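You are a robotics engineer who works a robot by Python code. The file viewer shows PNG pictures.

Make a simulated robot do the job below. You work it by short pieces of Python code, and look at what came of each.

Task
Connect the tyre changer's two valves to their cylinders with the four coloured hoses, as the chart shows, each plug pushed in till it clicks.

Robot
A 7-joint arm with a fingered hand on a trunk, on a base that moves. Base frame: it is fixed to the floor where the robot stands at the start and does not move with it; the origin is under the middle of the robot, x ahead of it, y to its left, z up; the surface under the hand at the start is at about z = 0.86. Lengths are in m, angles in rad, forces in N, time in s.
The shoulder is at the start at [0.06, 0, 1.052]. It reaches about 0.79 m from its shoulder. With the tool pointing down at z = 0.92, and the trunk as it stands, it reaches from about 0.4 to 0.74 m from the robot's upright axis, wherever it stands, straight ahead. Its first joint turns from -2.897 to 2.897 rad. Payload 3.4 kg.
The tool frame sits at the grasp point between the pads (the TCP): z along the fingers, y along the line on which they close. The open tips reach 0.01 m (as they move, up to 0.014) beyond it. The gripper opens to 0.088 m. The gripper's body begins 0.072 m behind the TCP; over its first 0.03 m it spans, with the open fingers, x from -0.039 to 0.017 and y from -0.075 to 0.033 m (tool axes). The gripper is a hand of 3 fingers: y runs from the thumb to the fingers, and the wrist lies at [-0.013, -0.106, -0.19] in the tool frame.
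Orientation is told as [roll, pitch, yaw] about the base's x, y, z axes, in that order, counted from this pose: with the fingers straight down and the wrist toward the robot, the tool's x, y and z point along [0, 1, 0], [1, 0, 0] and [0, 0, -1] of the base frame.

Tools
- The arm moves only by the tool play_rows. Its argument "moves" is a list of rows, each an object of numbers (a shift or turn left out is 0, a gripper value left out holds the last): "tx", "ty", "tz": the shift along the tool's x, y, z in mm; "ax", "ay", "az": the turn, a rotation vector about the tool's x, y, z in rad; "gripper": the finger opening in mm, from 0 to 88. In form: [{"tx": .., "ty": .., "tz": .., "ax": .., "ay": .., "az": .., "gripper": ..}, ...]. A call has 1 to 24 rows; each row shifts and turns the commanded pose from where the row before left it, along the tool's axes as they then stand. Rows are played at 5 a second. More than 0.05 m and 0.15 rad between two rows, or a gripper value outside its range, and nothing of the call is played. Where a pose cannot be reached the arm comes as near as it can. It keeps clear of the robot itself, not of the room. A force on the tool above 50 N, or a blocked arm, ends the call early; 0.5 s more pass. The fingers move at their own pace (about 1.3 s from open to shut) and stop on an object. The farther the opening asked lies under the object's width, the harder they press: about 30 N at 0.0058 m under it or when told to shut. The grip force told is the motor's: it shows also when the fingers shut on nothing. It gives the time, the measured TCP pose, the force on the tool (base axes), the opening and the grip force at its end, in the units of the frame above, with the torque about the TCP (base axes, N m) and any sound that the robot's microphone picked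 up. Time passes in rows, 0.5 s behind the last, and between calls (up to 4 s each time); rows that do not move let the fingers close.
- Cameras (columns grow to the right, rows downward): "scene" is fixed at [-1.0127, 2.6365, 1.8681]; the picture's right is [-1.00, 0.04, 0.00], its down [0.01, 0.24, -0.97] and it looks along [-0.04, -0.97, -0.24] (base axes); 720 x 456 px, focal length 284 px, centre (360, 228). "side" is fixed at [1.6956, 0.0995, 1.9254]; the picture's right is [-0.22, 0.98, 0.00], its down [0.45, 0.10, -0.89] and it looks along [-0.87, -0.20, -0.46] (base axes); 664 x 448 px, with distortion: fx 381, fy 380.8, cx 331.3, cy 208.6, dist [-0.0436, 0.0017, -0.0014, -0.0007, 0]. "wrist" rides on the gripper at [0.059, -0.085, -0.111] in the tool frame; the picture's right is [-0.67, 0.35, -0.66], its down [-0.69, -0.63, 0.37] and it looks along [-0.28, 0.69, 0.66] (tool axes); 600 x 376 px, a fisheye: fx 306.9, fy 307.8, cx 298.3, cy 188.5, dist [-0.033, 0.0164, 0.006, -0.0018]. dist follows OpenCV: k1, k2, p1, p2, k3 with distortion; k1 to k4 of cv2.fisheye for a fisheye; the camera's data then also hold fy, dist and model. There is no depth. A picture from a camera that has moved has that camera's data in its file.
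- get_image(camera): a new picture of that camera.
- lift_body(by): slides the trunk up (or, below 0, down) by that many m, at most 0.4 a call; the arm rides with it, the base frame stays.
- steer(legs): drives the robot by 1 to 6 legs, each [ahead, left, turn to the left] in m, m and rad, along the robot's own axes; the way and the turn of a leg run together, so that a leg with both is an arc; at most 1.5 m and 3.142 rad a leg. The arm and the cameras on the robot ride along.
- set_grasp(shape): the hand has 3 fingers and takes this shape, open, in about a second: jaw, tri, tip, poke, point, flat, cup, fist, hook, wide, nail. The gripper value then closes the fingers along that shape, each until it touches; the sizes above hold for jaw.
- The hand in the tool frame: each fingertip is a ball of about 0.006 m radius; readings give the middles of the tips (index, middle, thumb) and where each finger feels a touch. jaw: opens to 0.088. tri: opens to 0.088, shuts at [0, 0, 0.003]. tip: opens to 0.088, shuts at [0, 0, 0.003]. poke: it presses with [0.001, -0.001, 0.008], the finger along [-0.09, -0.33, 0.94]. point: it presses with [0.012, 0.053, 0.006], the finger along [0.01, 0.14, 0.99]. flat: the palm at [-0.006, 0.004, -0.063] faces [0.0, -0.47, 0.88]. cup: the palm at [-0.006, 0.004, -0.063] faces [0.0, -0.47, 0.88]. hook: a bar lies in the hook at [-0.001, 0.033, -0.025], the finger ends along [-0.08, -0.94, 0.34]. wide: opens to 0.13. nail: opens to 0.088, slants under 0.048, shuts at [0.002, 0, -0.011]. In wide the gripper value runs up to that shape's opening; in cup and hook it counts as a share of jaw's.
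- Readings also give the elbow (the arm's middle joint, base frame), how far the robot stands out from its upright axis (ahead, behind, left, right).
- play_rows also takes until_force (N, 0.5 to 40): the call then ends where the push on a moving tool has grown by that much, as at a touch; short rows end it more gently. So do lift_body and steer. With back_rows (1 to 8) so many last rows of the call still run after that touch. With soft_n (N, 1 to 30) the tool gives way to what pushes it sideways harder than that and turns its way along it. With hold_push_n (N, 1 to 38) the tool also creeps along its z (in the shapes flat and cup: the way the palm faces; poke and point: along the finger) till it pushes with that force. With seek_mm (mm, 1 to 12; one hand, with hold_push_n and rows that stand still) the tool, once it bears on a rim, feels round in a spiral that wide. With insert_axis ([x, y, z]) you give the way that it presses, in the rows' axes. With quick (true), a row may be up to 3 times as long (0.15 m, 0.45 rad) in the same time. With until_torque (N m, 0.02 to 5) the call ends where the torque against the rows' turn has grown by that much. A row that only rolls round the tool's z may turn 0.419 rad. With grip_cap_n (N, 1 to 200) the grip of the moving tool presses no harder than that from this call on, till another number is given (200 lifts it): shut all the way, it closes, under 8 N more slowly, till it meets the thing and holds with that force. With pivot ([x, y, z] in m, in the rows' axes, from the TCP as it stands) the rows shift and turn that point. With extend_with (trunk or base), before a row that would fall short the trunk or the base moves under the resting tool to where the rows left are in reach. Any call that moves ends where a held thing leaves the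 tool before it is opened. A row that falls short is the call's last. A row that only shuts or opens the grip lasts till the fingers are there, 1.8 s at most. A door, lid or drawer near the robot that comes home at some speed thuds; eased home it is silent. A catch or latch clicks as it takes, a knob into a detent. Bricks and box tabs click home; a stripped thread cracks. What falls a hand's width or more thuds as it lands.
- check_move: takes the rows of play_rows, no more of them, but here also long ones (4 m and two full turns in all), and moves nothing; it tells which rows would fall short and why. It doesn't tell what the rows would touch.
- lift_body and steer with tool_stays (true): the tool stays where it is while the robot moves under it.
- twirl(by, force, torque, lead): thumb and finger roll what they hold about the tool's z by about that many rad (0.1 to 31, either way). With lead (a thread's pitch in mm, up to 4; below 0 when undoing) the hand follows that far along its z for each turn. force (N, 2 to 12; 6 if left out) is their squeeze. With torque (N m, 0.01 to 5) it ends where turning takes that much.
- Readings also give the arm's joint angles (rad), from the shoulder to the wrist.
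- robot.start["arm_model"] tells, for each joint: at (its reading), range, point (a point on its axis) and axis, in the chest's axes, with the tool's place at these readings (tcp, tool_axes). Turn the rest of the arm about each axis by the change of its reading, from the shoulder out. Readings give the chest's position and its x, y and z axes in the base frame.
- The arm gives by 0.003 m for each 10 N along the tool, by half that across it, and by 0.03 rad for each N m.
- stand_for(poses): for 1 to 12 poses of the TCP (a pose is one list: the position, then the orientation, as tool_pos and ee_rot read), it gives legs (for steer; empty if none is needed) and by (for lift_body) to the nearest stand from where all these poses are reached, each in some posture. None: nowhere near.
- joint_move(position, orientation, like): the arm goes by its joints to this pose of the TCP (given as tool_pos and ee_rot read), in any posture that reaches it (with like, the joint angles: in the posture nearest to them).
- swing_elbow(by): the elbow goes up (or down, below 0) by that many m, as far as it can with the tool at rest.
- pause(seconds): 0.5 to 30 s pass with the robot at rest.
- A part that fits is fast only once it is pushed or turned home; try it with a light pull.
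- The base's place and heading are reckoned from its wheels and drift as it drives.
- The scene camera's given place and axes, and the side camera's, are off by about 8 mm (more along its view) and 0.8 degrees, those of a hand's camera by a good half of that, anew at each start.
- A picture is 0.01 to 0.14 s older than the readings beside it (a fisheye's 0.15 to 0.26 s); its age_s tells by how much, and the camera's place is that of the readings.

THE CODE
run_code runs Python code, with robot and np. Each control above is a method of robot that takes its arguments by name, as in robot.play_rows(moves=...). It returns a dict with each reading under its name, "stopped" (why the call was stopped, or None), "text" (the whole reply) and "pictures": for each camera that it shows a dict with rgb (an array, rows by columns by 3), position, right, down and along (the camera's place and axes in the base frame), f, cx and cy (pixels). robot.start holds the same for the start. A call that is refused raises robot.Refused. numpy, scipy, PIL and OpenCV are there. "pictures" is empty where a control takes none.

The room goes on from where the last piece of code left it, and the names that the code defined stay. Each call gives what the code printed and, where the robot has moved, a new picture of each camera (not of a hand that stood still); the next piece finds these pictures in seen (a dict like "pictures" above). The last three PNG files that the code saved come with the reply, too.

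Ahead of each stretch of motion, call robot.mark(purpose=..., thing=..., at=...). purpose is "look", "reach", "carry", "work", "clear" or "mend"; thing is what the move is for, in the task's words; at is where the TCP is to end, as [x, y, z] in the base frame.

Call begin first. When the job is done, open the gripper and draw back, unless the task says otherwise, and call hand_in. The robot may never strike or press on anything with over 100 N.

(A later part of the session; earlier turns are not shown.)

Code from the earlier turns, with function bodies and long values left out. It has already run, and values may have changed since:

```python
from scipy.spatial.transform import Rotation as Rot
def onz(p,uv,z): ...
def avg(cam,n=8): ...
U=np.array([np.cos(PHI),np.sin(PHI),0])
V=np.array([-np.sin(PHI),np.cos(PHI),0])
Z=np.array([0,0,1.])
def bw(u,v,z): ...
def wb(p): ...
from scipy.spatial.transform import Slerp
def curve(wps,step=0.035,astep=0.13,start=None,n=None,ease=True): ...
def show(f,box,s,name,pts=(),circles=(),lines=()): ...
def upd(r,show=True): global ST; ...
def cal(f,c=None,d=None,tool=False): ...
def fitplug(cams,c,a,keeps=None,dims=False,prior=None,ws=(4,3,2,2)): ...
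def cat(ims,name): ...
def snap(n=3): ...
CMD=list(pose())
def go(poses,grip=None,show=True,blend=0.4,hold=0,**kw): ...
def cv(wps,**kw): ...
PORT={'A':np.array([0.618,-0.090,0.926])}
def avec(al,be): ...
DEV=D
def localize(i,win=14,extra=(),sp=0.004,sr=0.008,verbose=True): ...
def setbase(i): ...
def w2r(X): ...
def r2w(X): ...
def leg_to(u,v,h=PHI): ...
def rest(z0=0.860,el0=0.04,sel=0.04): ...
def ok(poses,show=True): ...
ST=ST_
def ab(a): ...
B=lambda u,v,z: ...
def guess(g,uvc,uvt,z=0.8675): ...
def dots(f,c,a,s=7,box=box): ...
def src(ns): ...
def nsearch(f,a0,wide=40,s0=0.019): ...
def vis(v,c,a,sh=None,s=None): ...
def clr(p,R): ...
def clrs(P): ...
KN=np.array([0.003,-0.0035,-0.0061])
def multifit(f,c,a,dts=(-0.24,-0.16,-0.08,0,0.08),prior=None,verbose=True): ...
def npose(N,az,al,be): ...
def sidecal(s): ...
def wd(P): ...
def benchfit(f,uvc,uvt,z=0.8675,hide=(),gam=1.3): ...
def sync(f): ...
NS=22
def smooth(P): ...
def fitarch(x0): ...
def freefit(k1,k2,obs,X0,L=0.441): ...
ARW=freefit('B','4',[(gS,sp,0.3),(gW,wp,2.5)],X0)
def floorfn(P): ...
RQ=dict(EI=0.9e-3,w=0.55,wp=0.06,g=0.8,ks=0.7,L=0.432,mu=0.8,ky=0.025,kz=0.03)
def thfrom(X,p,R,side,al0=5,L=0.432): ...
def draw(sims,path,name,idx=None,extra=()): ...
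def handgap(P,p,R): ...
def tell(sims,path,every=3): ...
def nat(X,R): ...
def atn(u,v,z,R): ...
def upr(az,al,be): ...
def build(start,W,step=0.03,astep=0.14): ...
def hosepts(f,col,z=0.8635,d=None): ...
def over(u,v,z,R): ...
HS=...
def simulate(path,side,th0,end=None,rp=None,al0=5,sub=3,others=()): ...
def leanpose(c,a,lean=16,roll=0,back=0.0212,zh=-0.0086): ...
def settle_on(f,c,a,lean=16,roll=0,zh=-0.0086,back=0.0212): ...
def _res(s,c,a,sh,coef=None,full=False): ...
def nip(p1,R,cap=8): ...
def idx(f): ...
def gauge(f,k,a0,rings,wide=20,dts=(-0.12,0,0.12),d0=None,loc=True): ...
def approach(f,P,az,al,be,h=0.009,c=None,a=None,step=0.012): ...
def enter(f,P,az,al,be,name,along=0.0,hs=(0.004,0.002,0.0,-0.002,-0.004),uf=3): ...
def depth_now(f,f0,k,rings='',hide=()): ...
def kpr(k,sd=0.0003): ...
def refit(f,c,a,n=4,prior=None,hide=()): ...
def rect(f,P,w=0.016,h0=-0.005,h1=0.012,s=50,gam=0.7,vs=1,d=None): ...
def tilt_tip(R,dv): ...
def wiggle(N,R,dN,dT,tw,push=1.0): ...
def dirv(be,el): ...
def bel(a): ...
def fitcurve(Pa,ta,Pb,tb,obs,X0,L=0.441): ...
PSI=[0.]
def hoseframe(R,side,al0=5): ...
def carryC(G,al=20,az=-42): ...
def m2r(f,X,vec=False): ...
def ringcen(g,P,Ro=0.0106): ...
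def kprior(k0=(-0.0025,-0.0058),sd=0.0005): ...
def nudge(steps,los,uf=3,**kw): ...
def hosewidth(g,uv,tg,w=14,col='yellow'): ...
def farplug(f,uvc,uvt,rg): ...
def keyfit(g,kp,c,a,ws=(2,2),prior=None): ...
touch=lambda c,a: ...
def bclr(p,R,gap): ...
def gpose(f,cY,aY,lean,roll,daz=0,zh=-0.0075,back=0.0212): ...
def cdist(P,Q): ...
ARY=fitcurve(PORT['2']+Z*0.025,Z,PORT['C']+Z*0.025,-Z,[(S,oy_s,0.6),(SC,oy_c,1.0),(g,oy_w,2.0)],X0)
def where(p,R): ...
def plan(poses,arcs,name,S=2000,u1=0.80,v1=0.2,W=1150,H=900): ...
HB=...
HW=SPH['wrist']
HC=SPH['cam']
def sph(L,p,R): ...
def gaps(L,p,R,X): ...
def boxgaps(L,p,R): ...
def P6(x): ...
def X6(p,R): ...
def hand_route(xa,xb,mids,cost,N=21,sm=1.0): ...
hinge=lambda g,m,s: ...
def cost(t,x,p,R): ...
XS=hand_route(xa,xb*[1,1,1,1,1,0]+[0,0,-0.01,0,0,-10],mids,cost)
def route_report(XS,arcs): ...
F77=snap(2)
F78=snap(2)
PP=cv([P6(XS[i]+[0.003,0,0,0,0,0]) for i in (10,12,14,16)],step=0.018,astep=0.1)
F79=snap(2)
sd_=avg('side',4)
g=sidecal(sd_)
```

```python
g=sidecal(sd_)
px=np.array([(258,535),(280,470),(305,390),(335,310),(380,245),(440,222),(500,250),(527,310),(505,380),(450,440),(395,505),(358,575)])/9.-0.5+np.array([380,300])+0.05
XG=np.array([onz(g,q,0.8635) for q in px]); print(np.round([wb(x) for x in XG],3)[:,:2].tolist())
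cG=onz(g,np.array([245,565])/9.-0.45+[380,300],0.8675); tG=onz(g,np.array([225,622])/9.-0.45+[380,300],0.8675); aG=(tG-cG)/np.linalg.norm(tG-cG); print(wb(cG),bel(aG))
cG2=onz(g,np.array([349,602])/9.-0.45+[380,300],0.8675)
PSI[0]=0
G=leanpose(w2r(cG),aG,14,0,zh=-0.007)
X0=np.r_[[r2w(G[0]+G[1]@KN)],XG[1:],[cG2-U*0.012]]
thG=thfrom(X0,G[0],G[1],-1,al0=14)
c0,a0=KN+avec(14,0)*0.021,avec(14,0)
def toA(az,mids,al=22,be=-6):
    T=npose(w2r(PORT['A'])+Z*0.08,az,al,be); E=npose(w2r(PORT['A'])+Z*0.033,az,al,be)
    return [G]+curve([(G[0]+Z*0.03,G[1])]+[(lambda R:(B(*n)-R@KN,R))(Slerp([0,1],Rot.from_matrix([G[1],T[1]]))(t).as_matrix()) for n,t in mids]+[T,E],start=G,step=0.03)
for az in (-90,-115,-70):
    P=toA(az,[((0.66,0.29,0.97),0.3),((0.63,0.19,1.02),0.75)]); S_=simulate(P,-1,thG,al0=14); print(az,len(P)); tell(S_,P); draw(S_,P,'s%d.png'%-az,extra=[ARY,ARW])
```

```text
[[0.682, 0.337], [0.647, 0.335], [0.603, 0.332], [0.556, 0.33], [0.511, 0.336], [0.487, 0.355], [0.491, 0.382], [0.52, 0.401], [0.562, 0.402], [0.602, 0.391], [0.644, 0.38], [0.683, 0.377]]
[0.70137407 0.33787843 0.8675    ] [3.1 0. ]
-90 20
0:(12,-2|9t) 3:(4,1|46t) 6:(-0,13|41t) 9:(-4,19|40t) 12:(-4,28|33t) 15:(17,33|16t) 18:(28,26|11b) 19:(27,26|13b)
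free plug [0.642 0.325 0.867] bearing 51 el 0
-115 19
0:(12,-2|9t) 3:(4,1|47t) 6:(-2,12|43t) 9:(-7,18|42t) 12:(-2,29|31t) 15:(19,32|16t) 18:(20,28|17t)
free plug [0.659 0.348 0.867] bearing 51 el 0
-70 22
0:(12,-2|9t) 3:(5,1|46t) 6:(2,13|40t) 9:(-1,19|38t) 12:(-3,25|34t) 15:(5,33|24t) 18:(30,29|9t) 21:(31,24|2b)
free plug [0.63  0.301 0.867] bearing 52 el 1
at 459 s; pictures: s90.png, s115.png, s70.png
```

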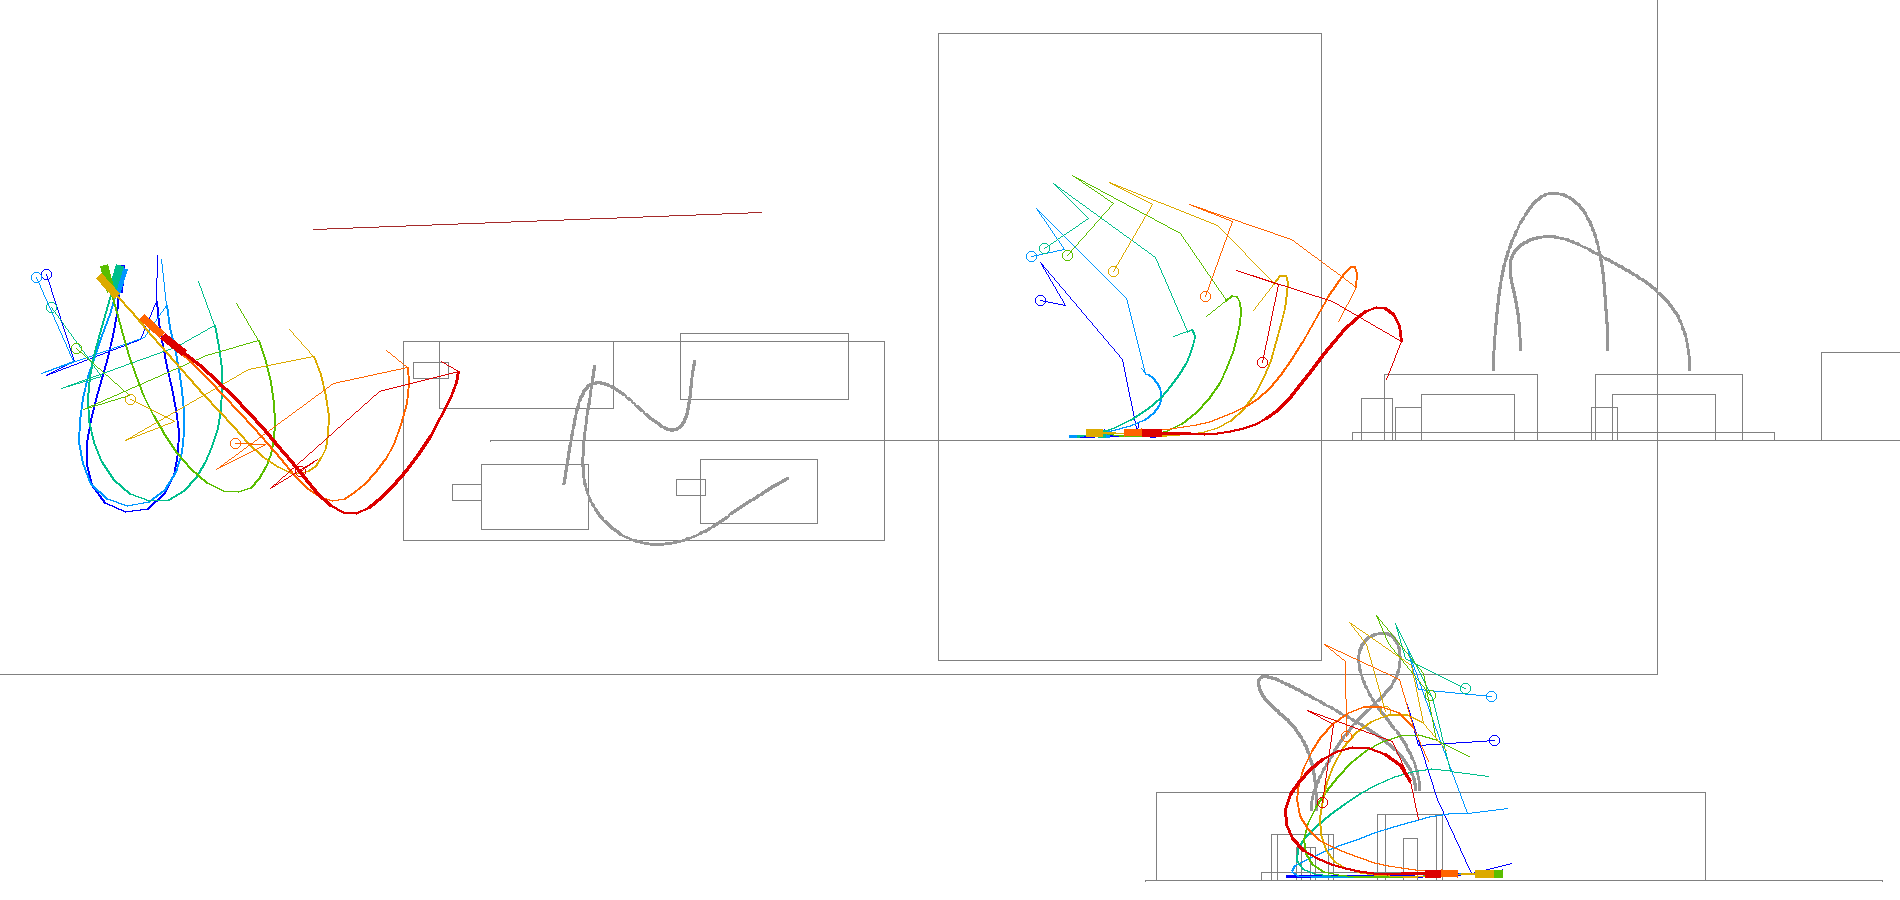

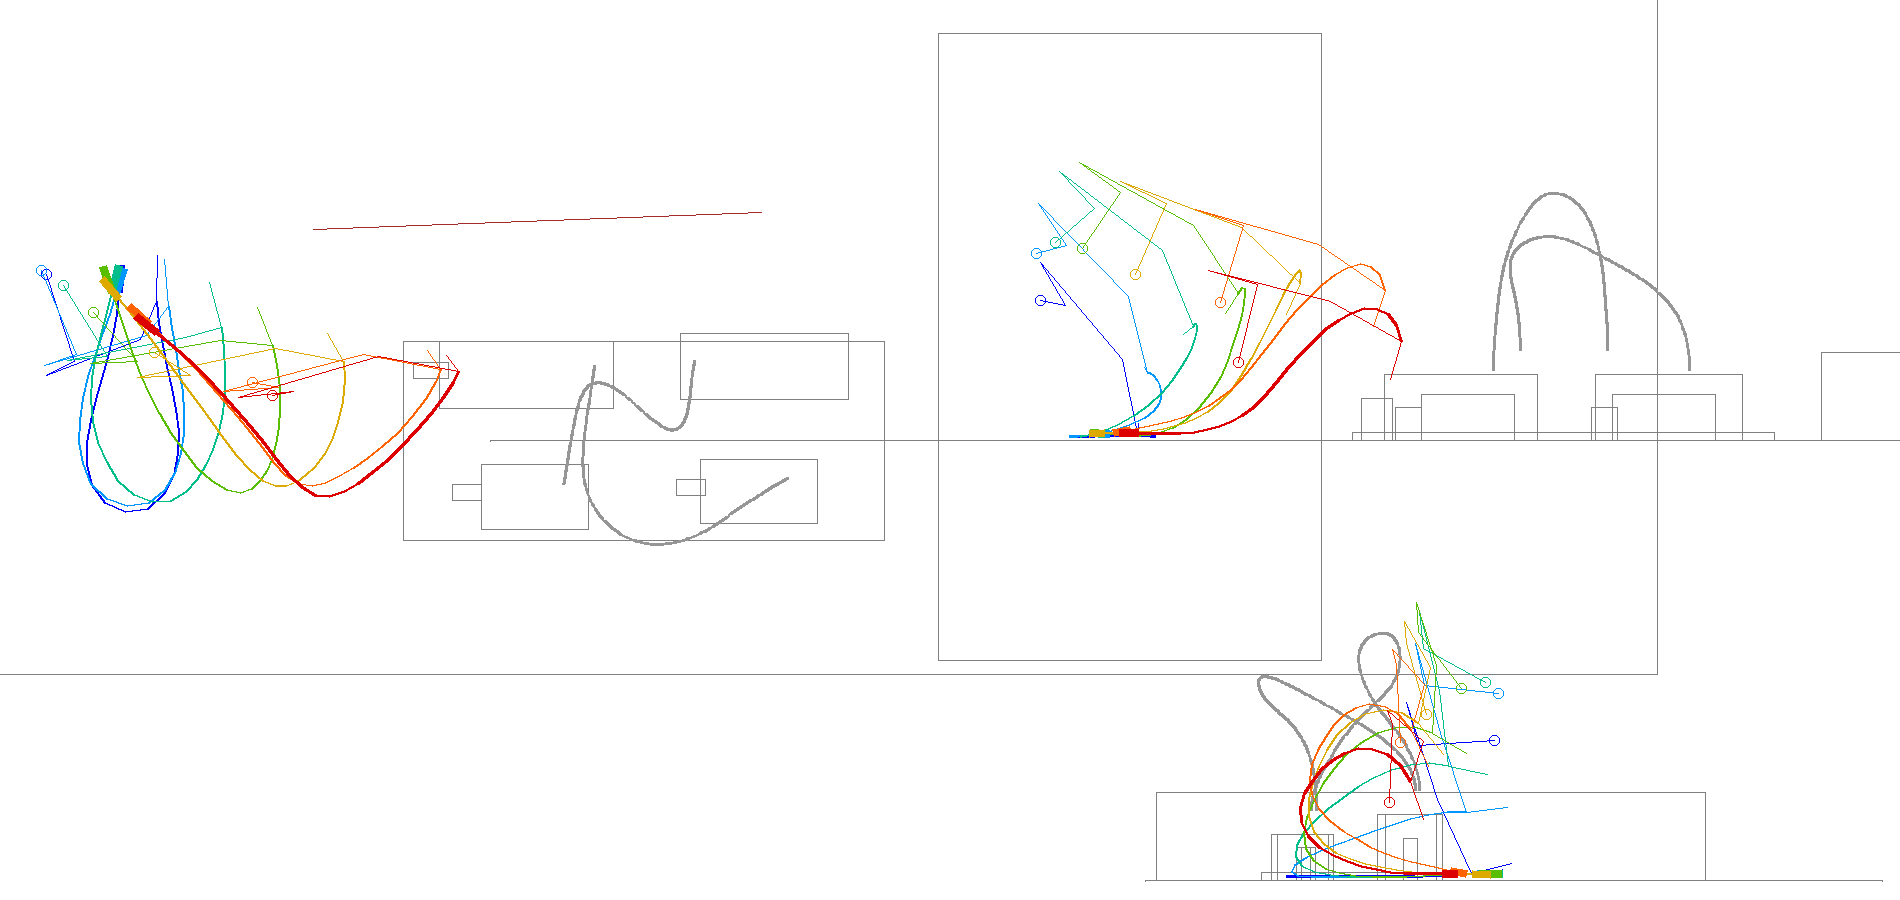

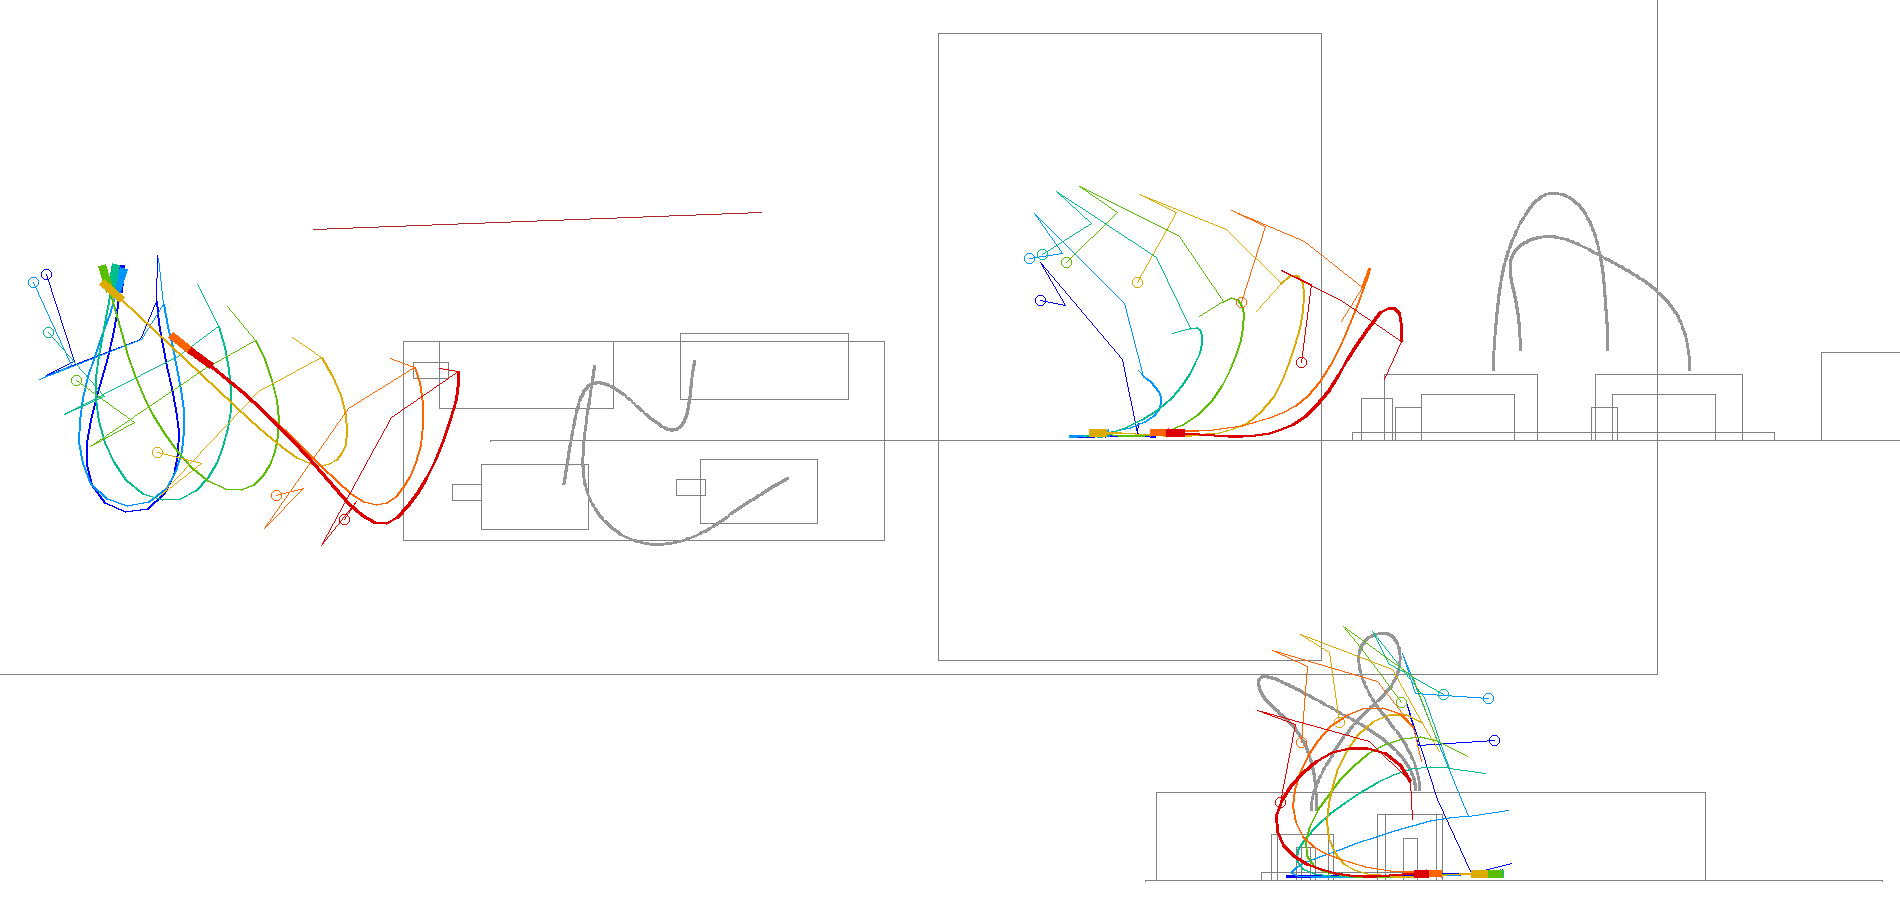

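```python
sync(F79)
Rg=G[1]; sl=Slerp([0,1],Rot.from_matrix([CMD[1],Rg])); Rt=lambda t: sl(t).as_matrix()
PP=cv([atn(0.61,-0.255,1.095,Rt(0.08)),atn(0.565,-0.18,1.15,Rt(0.4)),atn(0.50,-0.06,1.15,Rt(0.72))],step=0.04,astep=0.14)
print(len(PP),ok(PP),wd(PP),[int(min(gaps(HB+HC+HW,p,R,X).min() for X in (ARY,ARW))*1e3) for p,R in PP])
L=leg_to(0.04,0.30); print(L)
pe,Re=PP[-1]; print([int(min(gaps(HB+HC+HW,pe+(U*0.10+V*0.327)*t,Re,X).min() for X in (ARY,ARW))*1e3) for t in np.linspace(0,1,11)],clr(pe+U*0.10+V*0.327,Re))
```

```text
10 True [526, 536, 542, 542, 538, 532, 525, 517, 510, 507] [15, 23, 38, 61, 73, 64, 59, 60, 73, 82]
[0.10271258085052398, 0.33085597672044736, -0.0047613353679305526]
[82, 91, 103, 119, 139, 162, 187, 214, 242, 270, 299] (291, 'fing', 'cAB')
at 459 s; pictures: scene, wrist, side
```

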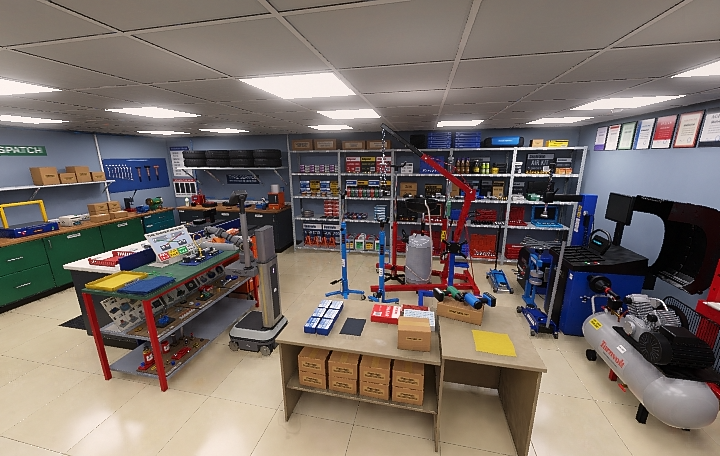

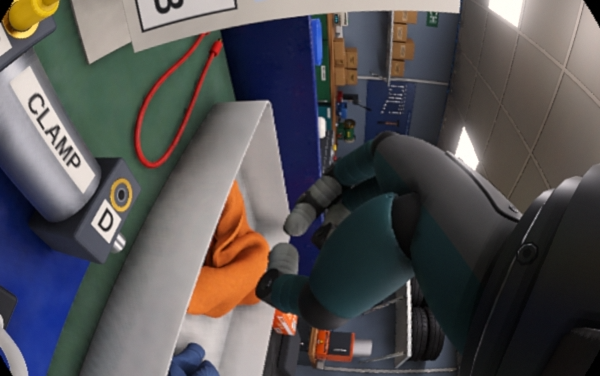

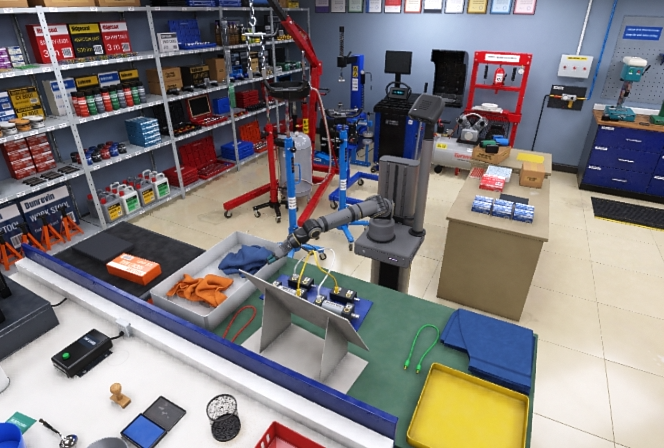

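```python
robot.mark(purpose='reach',thing='green hose, first plug',at=[float(x) for x in G[0]])
r=go(PP,grip=17,show=False); print(r['stopped'],r['contact_force'])
F80=snap(1)
r=upd(robot.steer(legs=[L]),False); print(r['stopped'],ST['robot x, y, heading'],ST['joint angles'])
F81=snap(2); sync(F81); localize(idx(F81),win=20,sp=0.01,sr=0.02)
g=cal(F81,d=DEV[idx(F81)]); cat([show(g,(0,0,600,376),2,None,pts=[cG,cG2]+list(PORT.values()))],'a.png')
```

```text
at [ 0.4686 -0.1894  1.1441] off mm [ 0.6  0.6 -0.5] rot [0.    0.004 0.003]
None [0.4, -0.2, 0.0]
None [0.1225, 0.2804, -0.271] [2.149, -1.014, 1.382, 1.234, 0.527, 1.269, 0.768]
localized 580 inl 554 med px 0.21 dev [-2.6  3.4  0.4 -3.4  1.6  5.4] sd [0.2 0.2 0.3 0.7 0.8 0.6] extra []
at 464 s; pictures: scene, wrist, side, a.png
```

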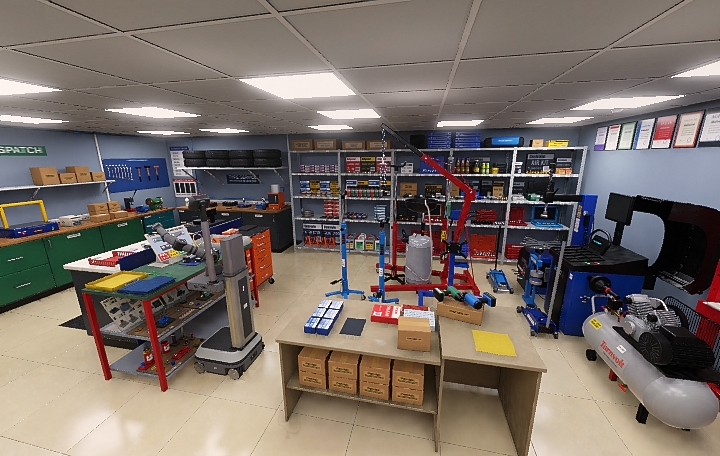

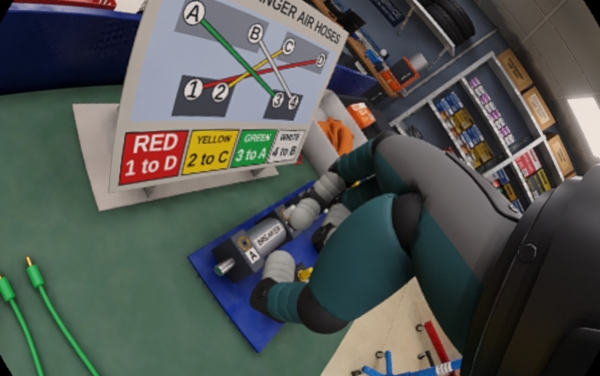

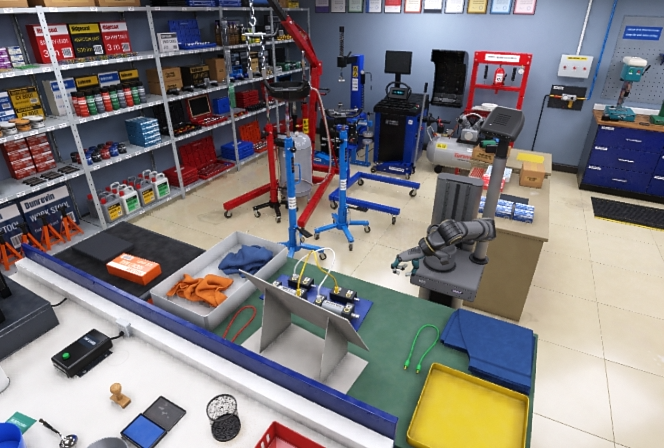

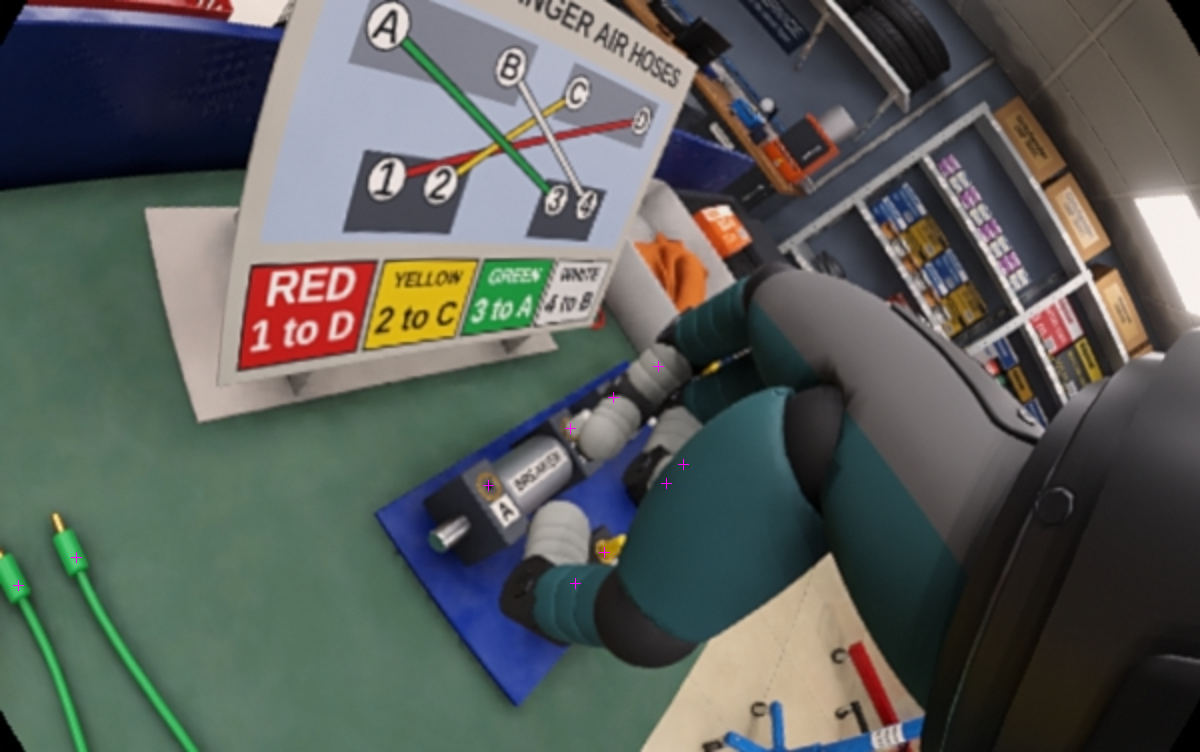

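```python
setbase(idx(F81)); g81=cal(F81,d=DEV[idx(F81)])
c,a=guess(g81,(35,275.5),(27.5,257)); c,a,_=fitplug([g81],c,a,prior=rest(0.860,0.02,0.06),ws=(4,3,2,2)); print(np.round(wb(c),4),bel(a)); cG,aG=c,a
G=gpose(F81,cG,aG,14,0,zh=-0.007); Hv=(G[0]-G[1][:,2]*0.028,G[1])
sl=Slerp([0,1],Rot.from_matrix([CMD[1],G[1]]))
PP=cv([(Hv[0]+Z*0.09-U*0.03-V*0.01,sl(0.75).as_matrix()),Hv],step=0.035); print(len(PP),ok(PP+[G]),wd(PP+[G]),clrs(PP))
where(*G)
```

```text
fit n [57] rms px 0.46 sd mm/mrad [ 0.2  0.2  0.6 11.3 39.5]
[0.7052 0.3403 0.8688] [3.5 9.9]
10 True [503, 495, 488, 483, 480, 479, 480, 484, 490, 494, 506] (39, 'thumb', 'bench')
nail [0.685 0.344 0.864]; idx1 [0.68  0.32  0.879]; idx2 [0.672 0.309 0.9  ]; knuck [0.653 0.316 0.925]; body [0.639 0.347 0.933]; thumb [0.673 0.369 0.886]; wr0 [0.61  0.416 0.985]; wrist [0.59  0.441 1.026]; cam [0.686 0.432 0.992]; camb [0.676 0.448 1.012];
at 464 s; pictures: scene, wrist, side
```

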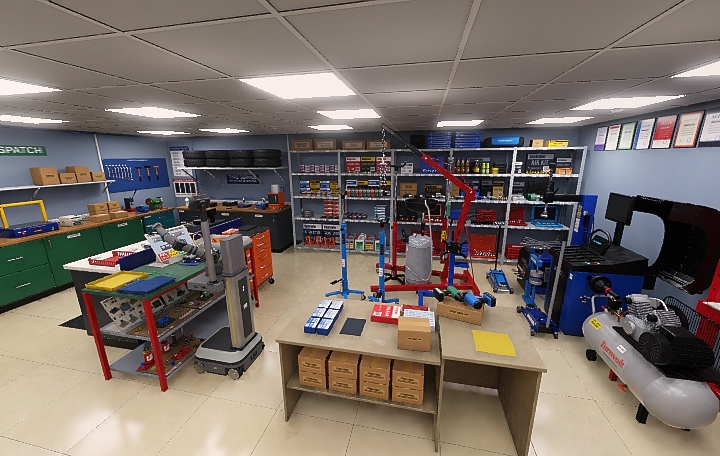

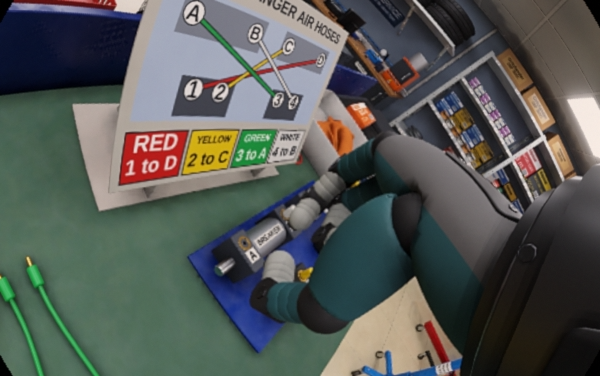

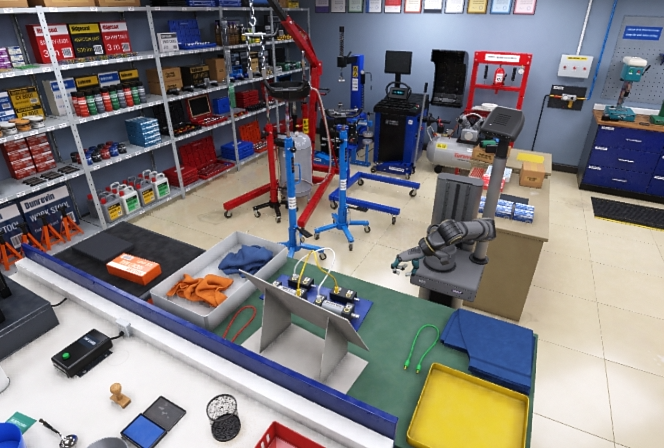

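```python
aG=dirv(3.5,2.5); cG=np.r_[cG[:2],0.8675]
G=gpose(F81,cG,aG,14,0,zh=-0.007); Hv=(G[0]-G[1][:,2]*0.028,G[1])
sl=Slerp([0,1],Rot.from_matrix([CMD[1],G[1]]))
PP=cv([(Hv[0]+Z*0.09-U*0.03-V*0.01,sl(0.75).as_matrix()),Hv],step=0.035)
robot.mark(purpose='reach',thing='green hose, first plug',at=[float(x) for x in G[0]])
r=go(PP,grip=17,hold=1,show=False); print(r['stopped'],r['contact_force'])
F82=snap(3); localize(idx(F82)); g82=cal(F82,d=DEV[idx(F82)])
c,a,_=fitplug([g81,g82],cG,aG,ws=(6,4,2,2)); print(np.round(wb(c),4),bel(a))
c2,a2,_=fitplug([g82],c,a,prior=rest(0.860,0.02,0.06),ws=(2,2)); print(np.round(wb(c2),4),bel(a2))
ct,at=F82['tR'].T@(m2r(F82,c)-F82['tp']),F82['tR'].T@m2r(F82,a,True); print(np.round(ct*1e3,1),ab(at))
dots(F82,ct,at,6,(190,110,360,290)).save('a.png')
```

```text
at [0.7413 0.1545 0.8866] off mm [-1.6  1.7  0.7] rot [ 0.001  0.004 -0.002]
None [-0.5, -0.1, -0.4]
too few landmarks
fit n [57, 57] rms px 0.46 sd mm/mrad [ 0.1  0.1  0.3 10.5 21.7]
[0.7066 0.3397 0.8597] [5.  7.5]
fit n [57] rms px 0.35 sd mm/mrad [ 0.1  0.2  0.3  8.6 14. ]
[0.7048 0.3437 0.8669] [1.9 1.8]
[23.7  3.1 35. ] [ 8.8 -1.6]
at 467 s; pictures: scene, wrist, side, a.png
```

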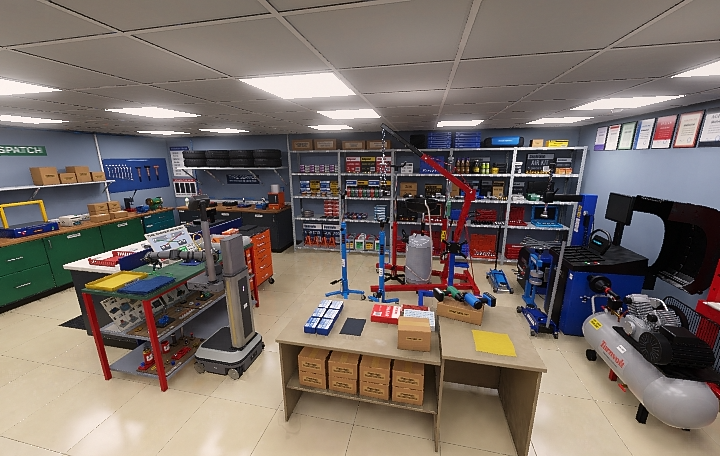

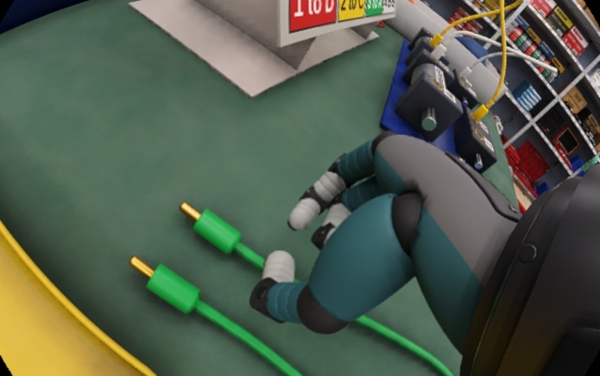

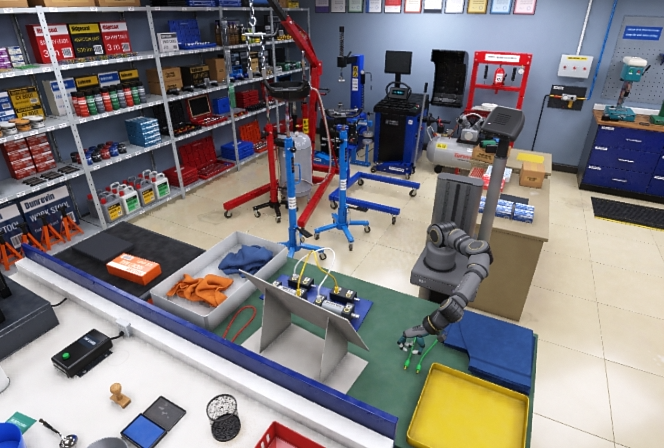

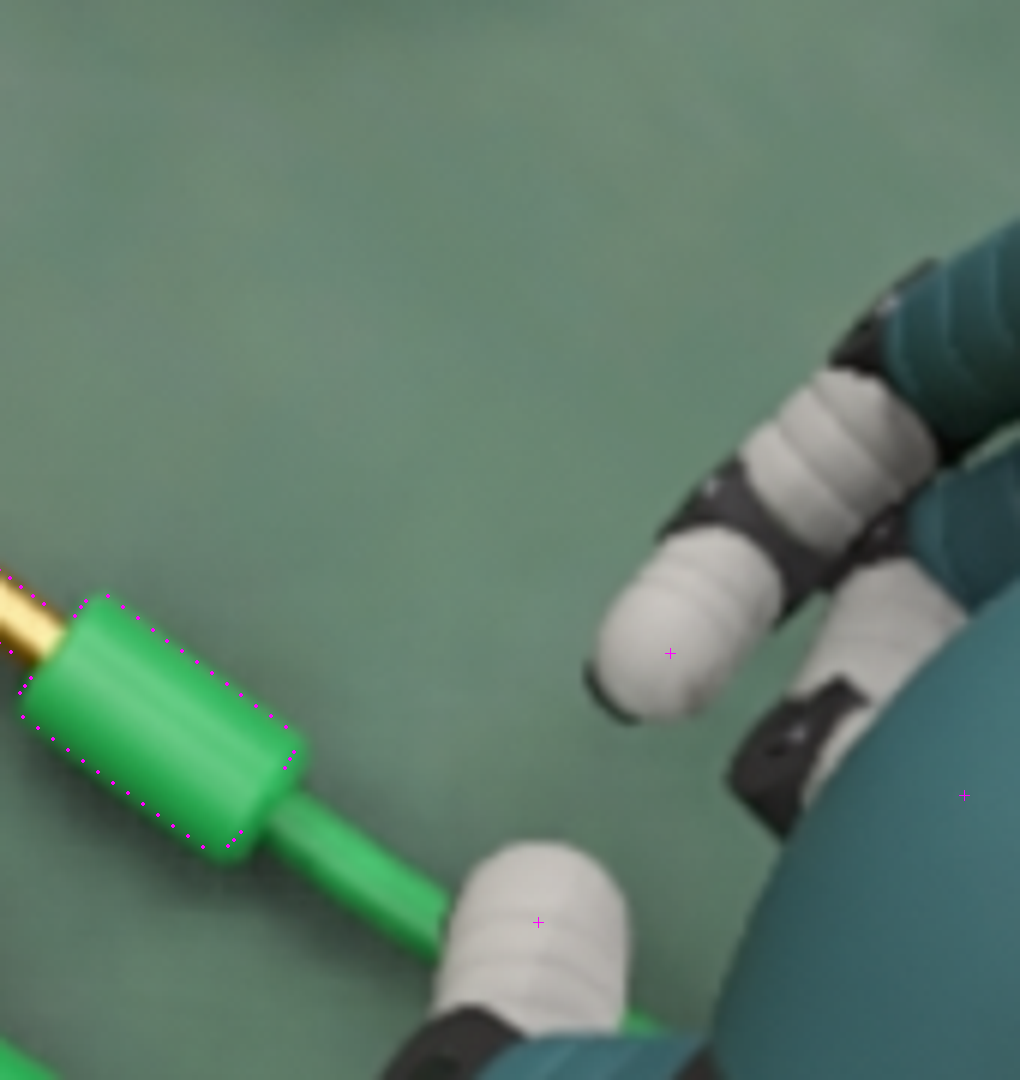

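```python
c,a=benchfit(F82,(216.5,231),(182,205.5))
cb,ab_=c,a
print(np.round(F82['tR'].T@(c-F82['tp'])*1e3,1))
Gt=leanpose(c,a,14,-2,zh=-0.007); print(bclr(*Gt,17),np.round(wb(r2w(Gt[0])),4))
cat(vis(F82['v'],c,a),'b.png')
```

```text
fit n [57] rms px 0.35 sd mm/mrad [ 0.1  0.2  0.3  8.6 14.3]
plug [0.7046 0.3441 0.8673] bearing 1.0 el 1.4 rms 2.0
[24.2 -1.5 27.2]
4.0 [0.6828 0.3438 0.8594]
at 467 s; pictures: b.png
```

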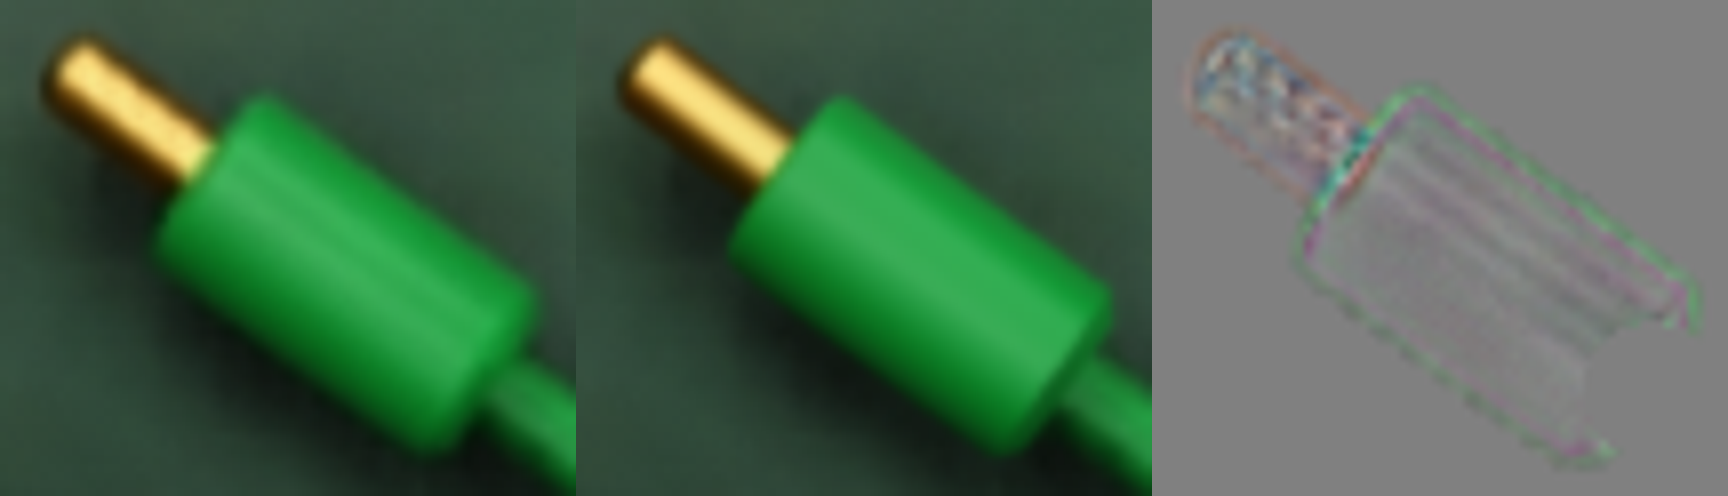

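```python
F83=settle_on(F82,c,a,lean=14,roll=-2,zh=-0.007)
```

```text
rows 5 clear (np.float64(185.5), 'plate') (17, 'thumb', 'bench')
at [0.7522 0.1549 0.8564] off mm [ 1.5 -0.1 -3. ] rot [-0.002 -0.002  0.001]
None [-0.4, 1.0, 0.8]
fit n [57] rms px 0.3 sd mm/mrad [ 0.1  0.3  0.4 11.6 16.6]
[22.5 -0.1 -3.6] [15.8  1.6] at nails [ 2.5 -0.7 -9.2] rms 2.2
at 469 s; pictures: scene, wrist, side, a.png
```

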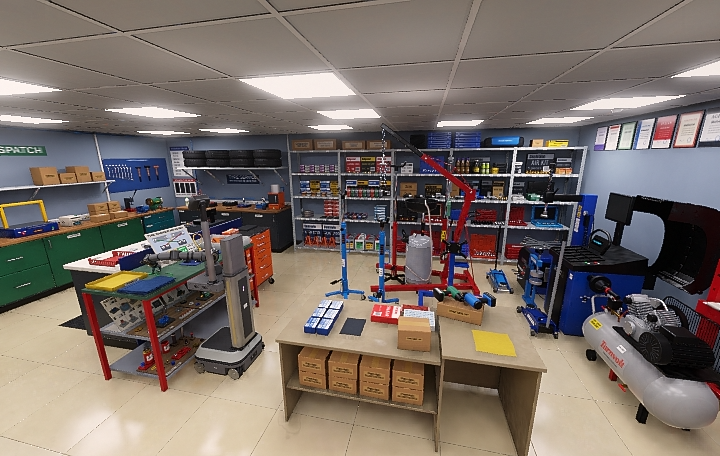

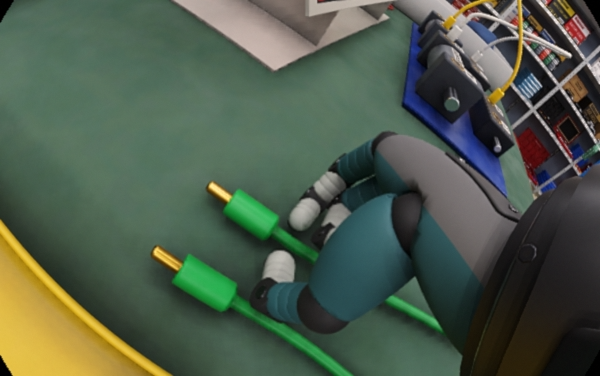

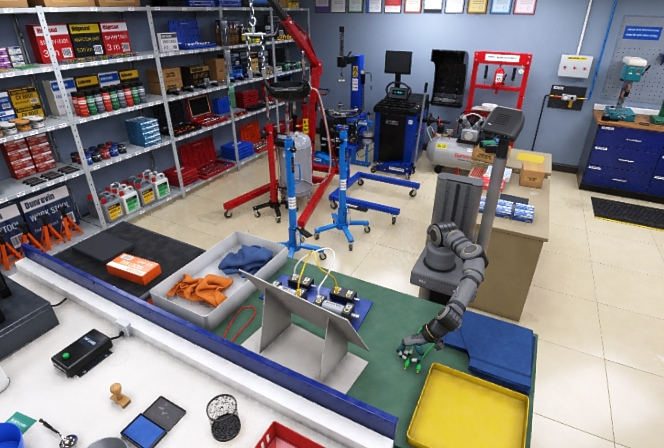

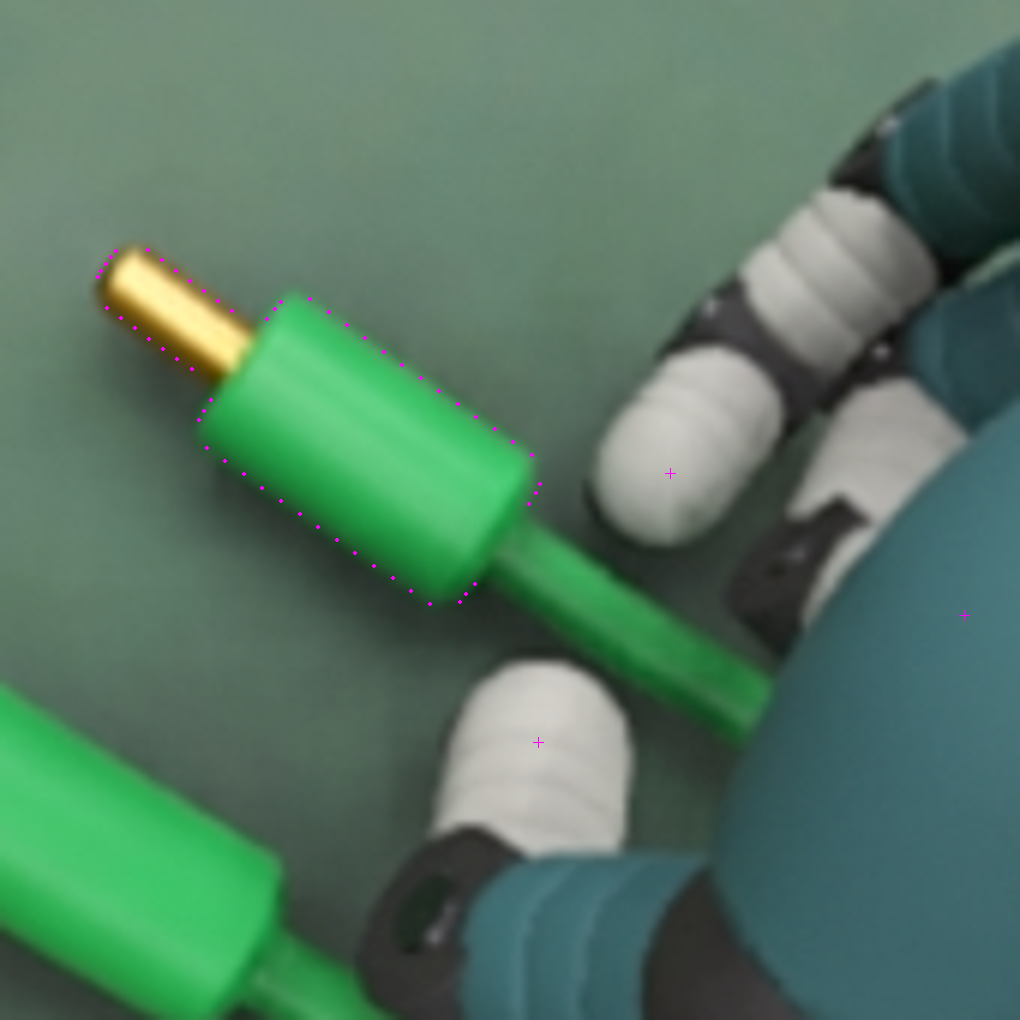

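```python
sync(F83); p,R=CMD; p1=p-R[:,2]*0.002-R[:,1]*0.0006
r=go([(p1,R),(p1,R)],grip=[17,0],grip_cap_n=5,hold=1,blend=0,show=False); print('gap',r['finger_gap'],'grip',r['grasp_force'],r['fingertips'],r['contact_force'])
F84=snap(2); c,a=nsearch(F84,avec(14,0),wide=15); c,a=multifit(F84,c,a,dts=(-0.1,0,0.1),prior=kprior(k0=(-0.002,-0.0058),sd=0.002))
dots(F84,c,a,6,(190,140,360,310)).save('a.png')
```

```text
at [0.7521 0.155  0.8614] off mm [ 0.4 -0.5  3.1] rot [-0.001 -0.001 -0.001]
gap 0.0 grip 5.3 [[0.0034, 0.0041, -0.0088], [-0.0061, -0.0031, -0.0432], [0.0019, -0.0088, -0.011]] [0.7, 0.7, 0.6]
search [22.   0.  20.   0.   0.5] 31.5
   -0.1 k [-3.3 -6.7] [18.2 -0.8] cost 0.1097 tip [45.5 -3.9  7.3]
   0 k [-3.3 -6.7] [18.  -0.9] cost 0.1094 tip [45.5 -4.   7.2]
   0.1 k [-3.3 -6.7] [18.  -0.9] cost 0.1089 tip [45.5 -4.   7.2]
at 470 s; pictures: scene, wrist, side, a.png
```

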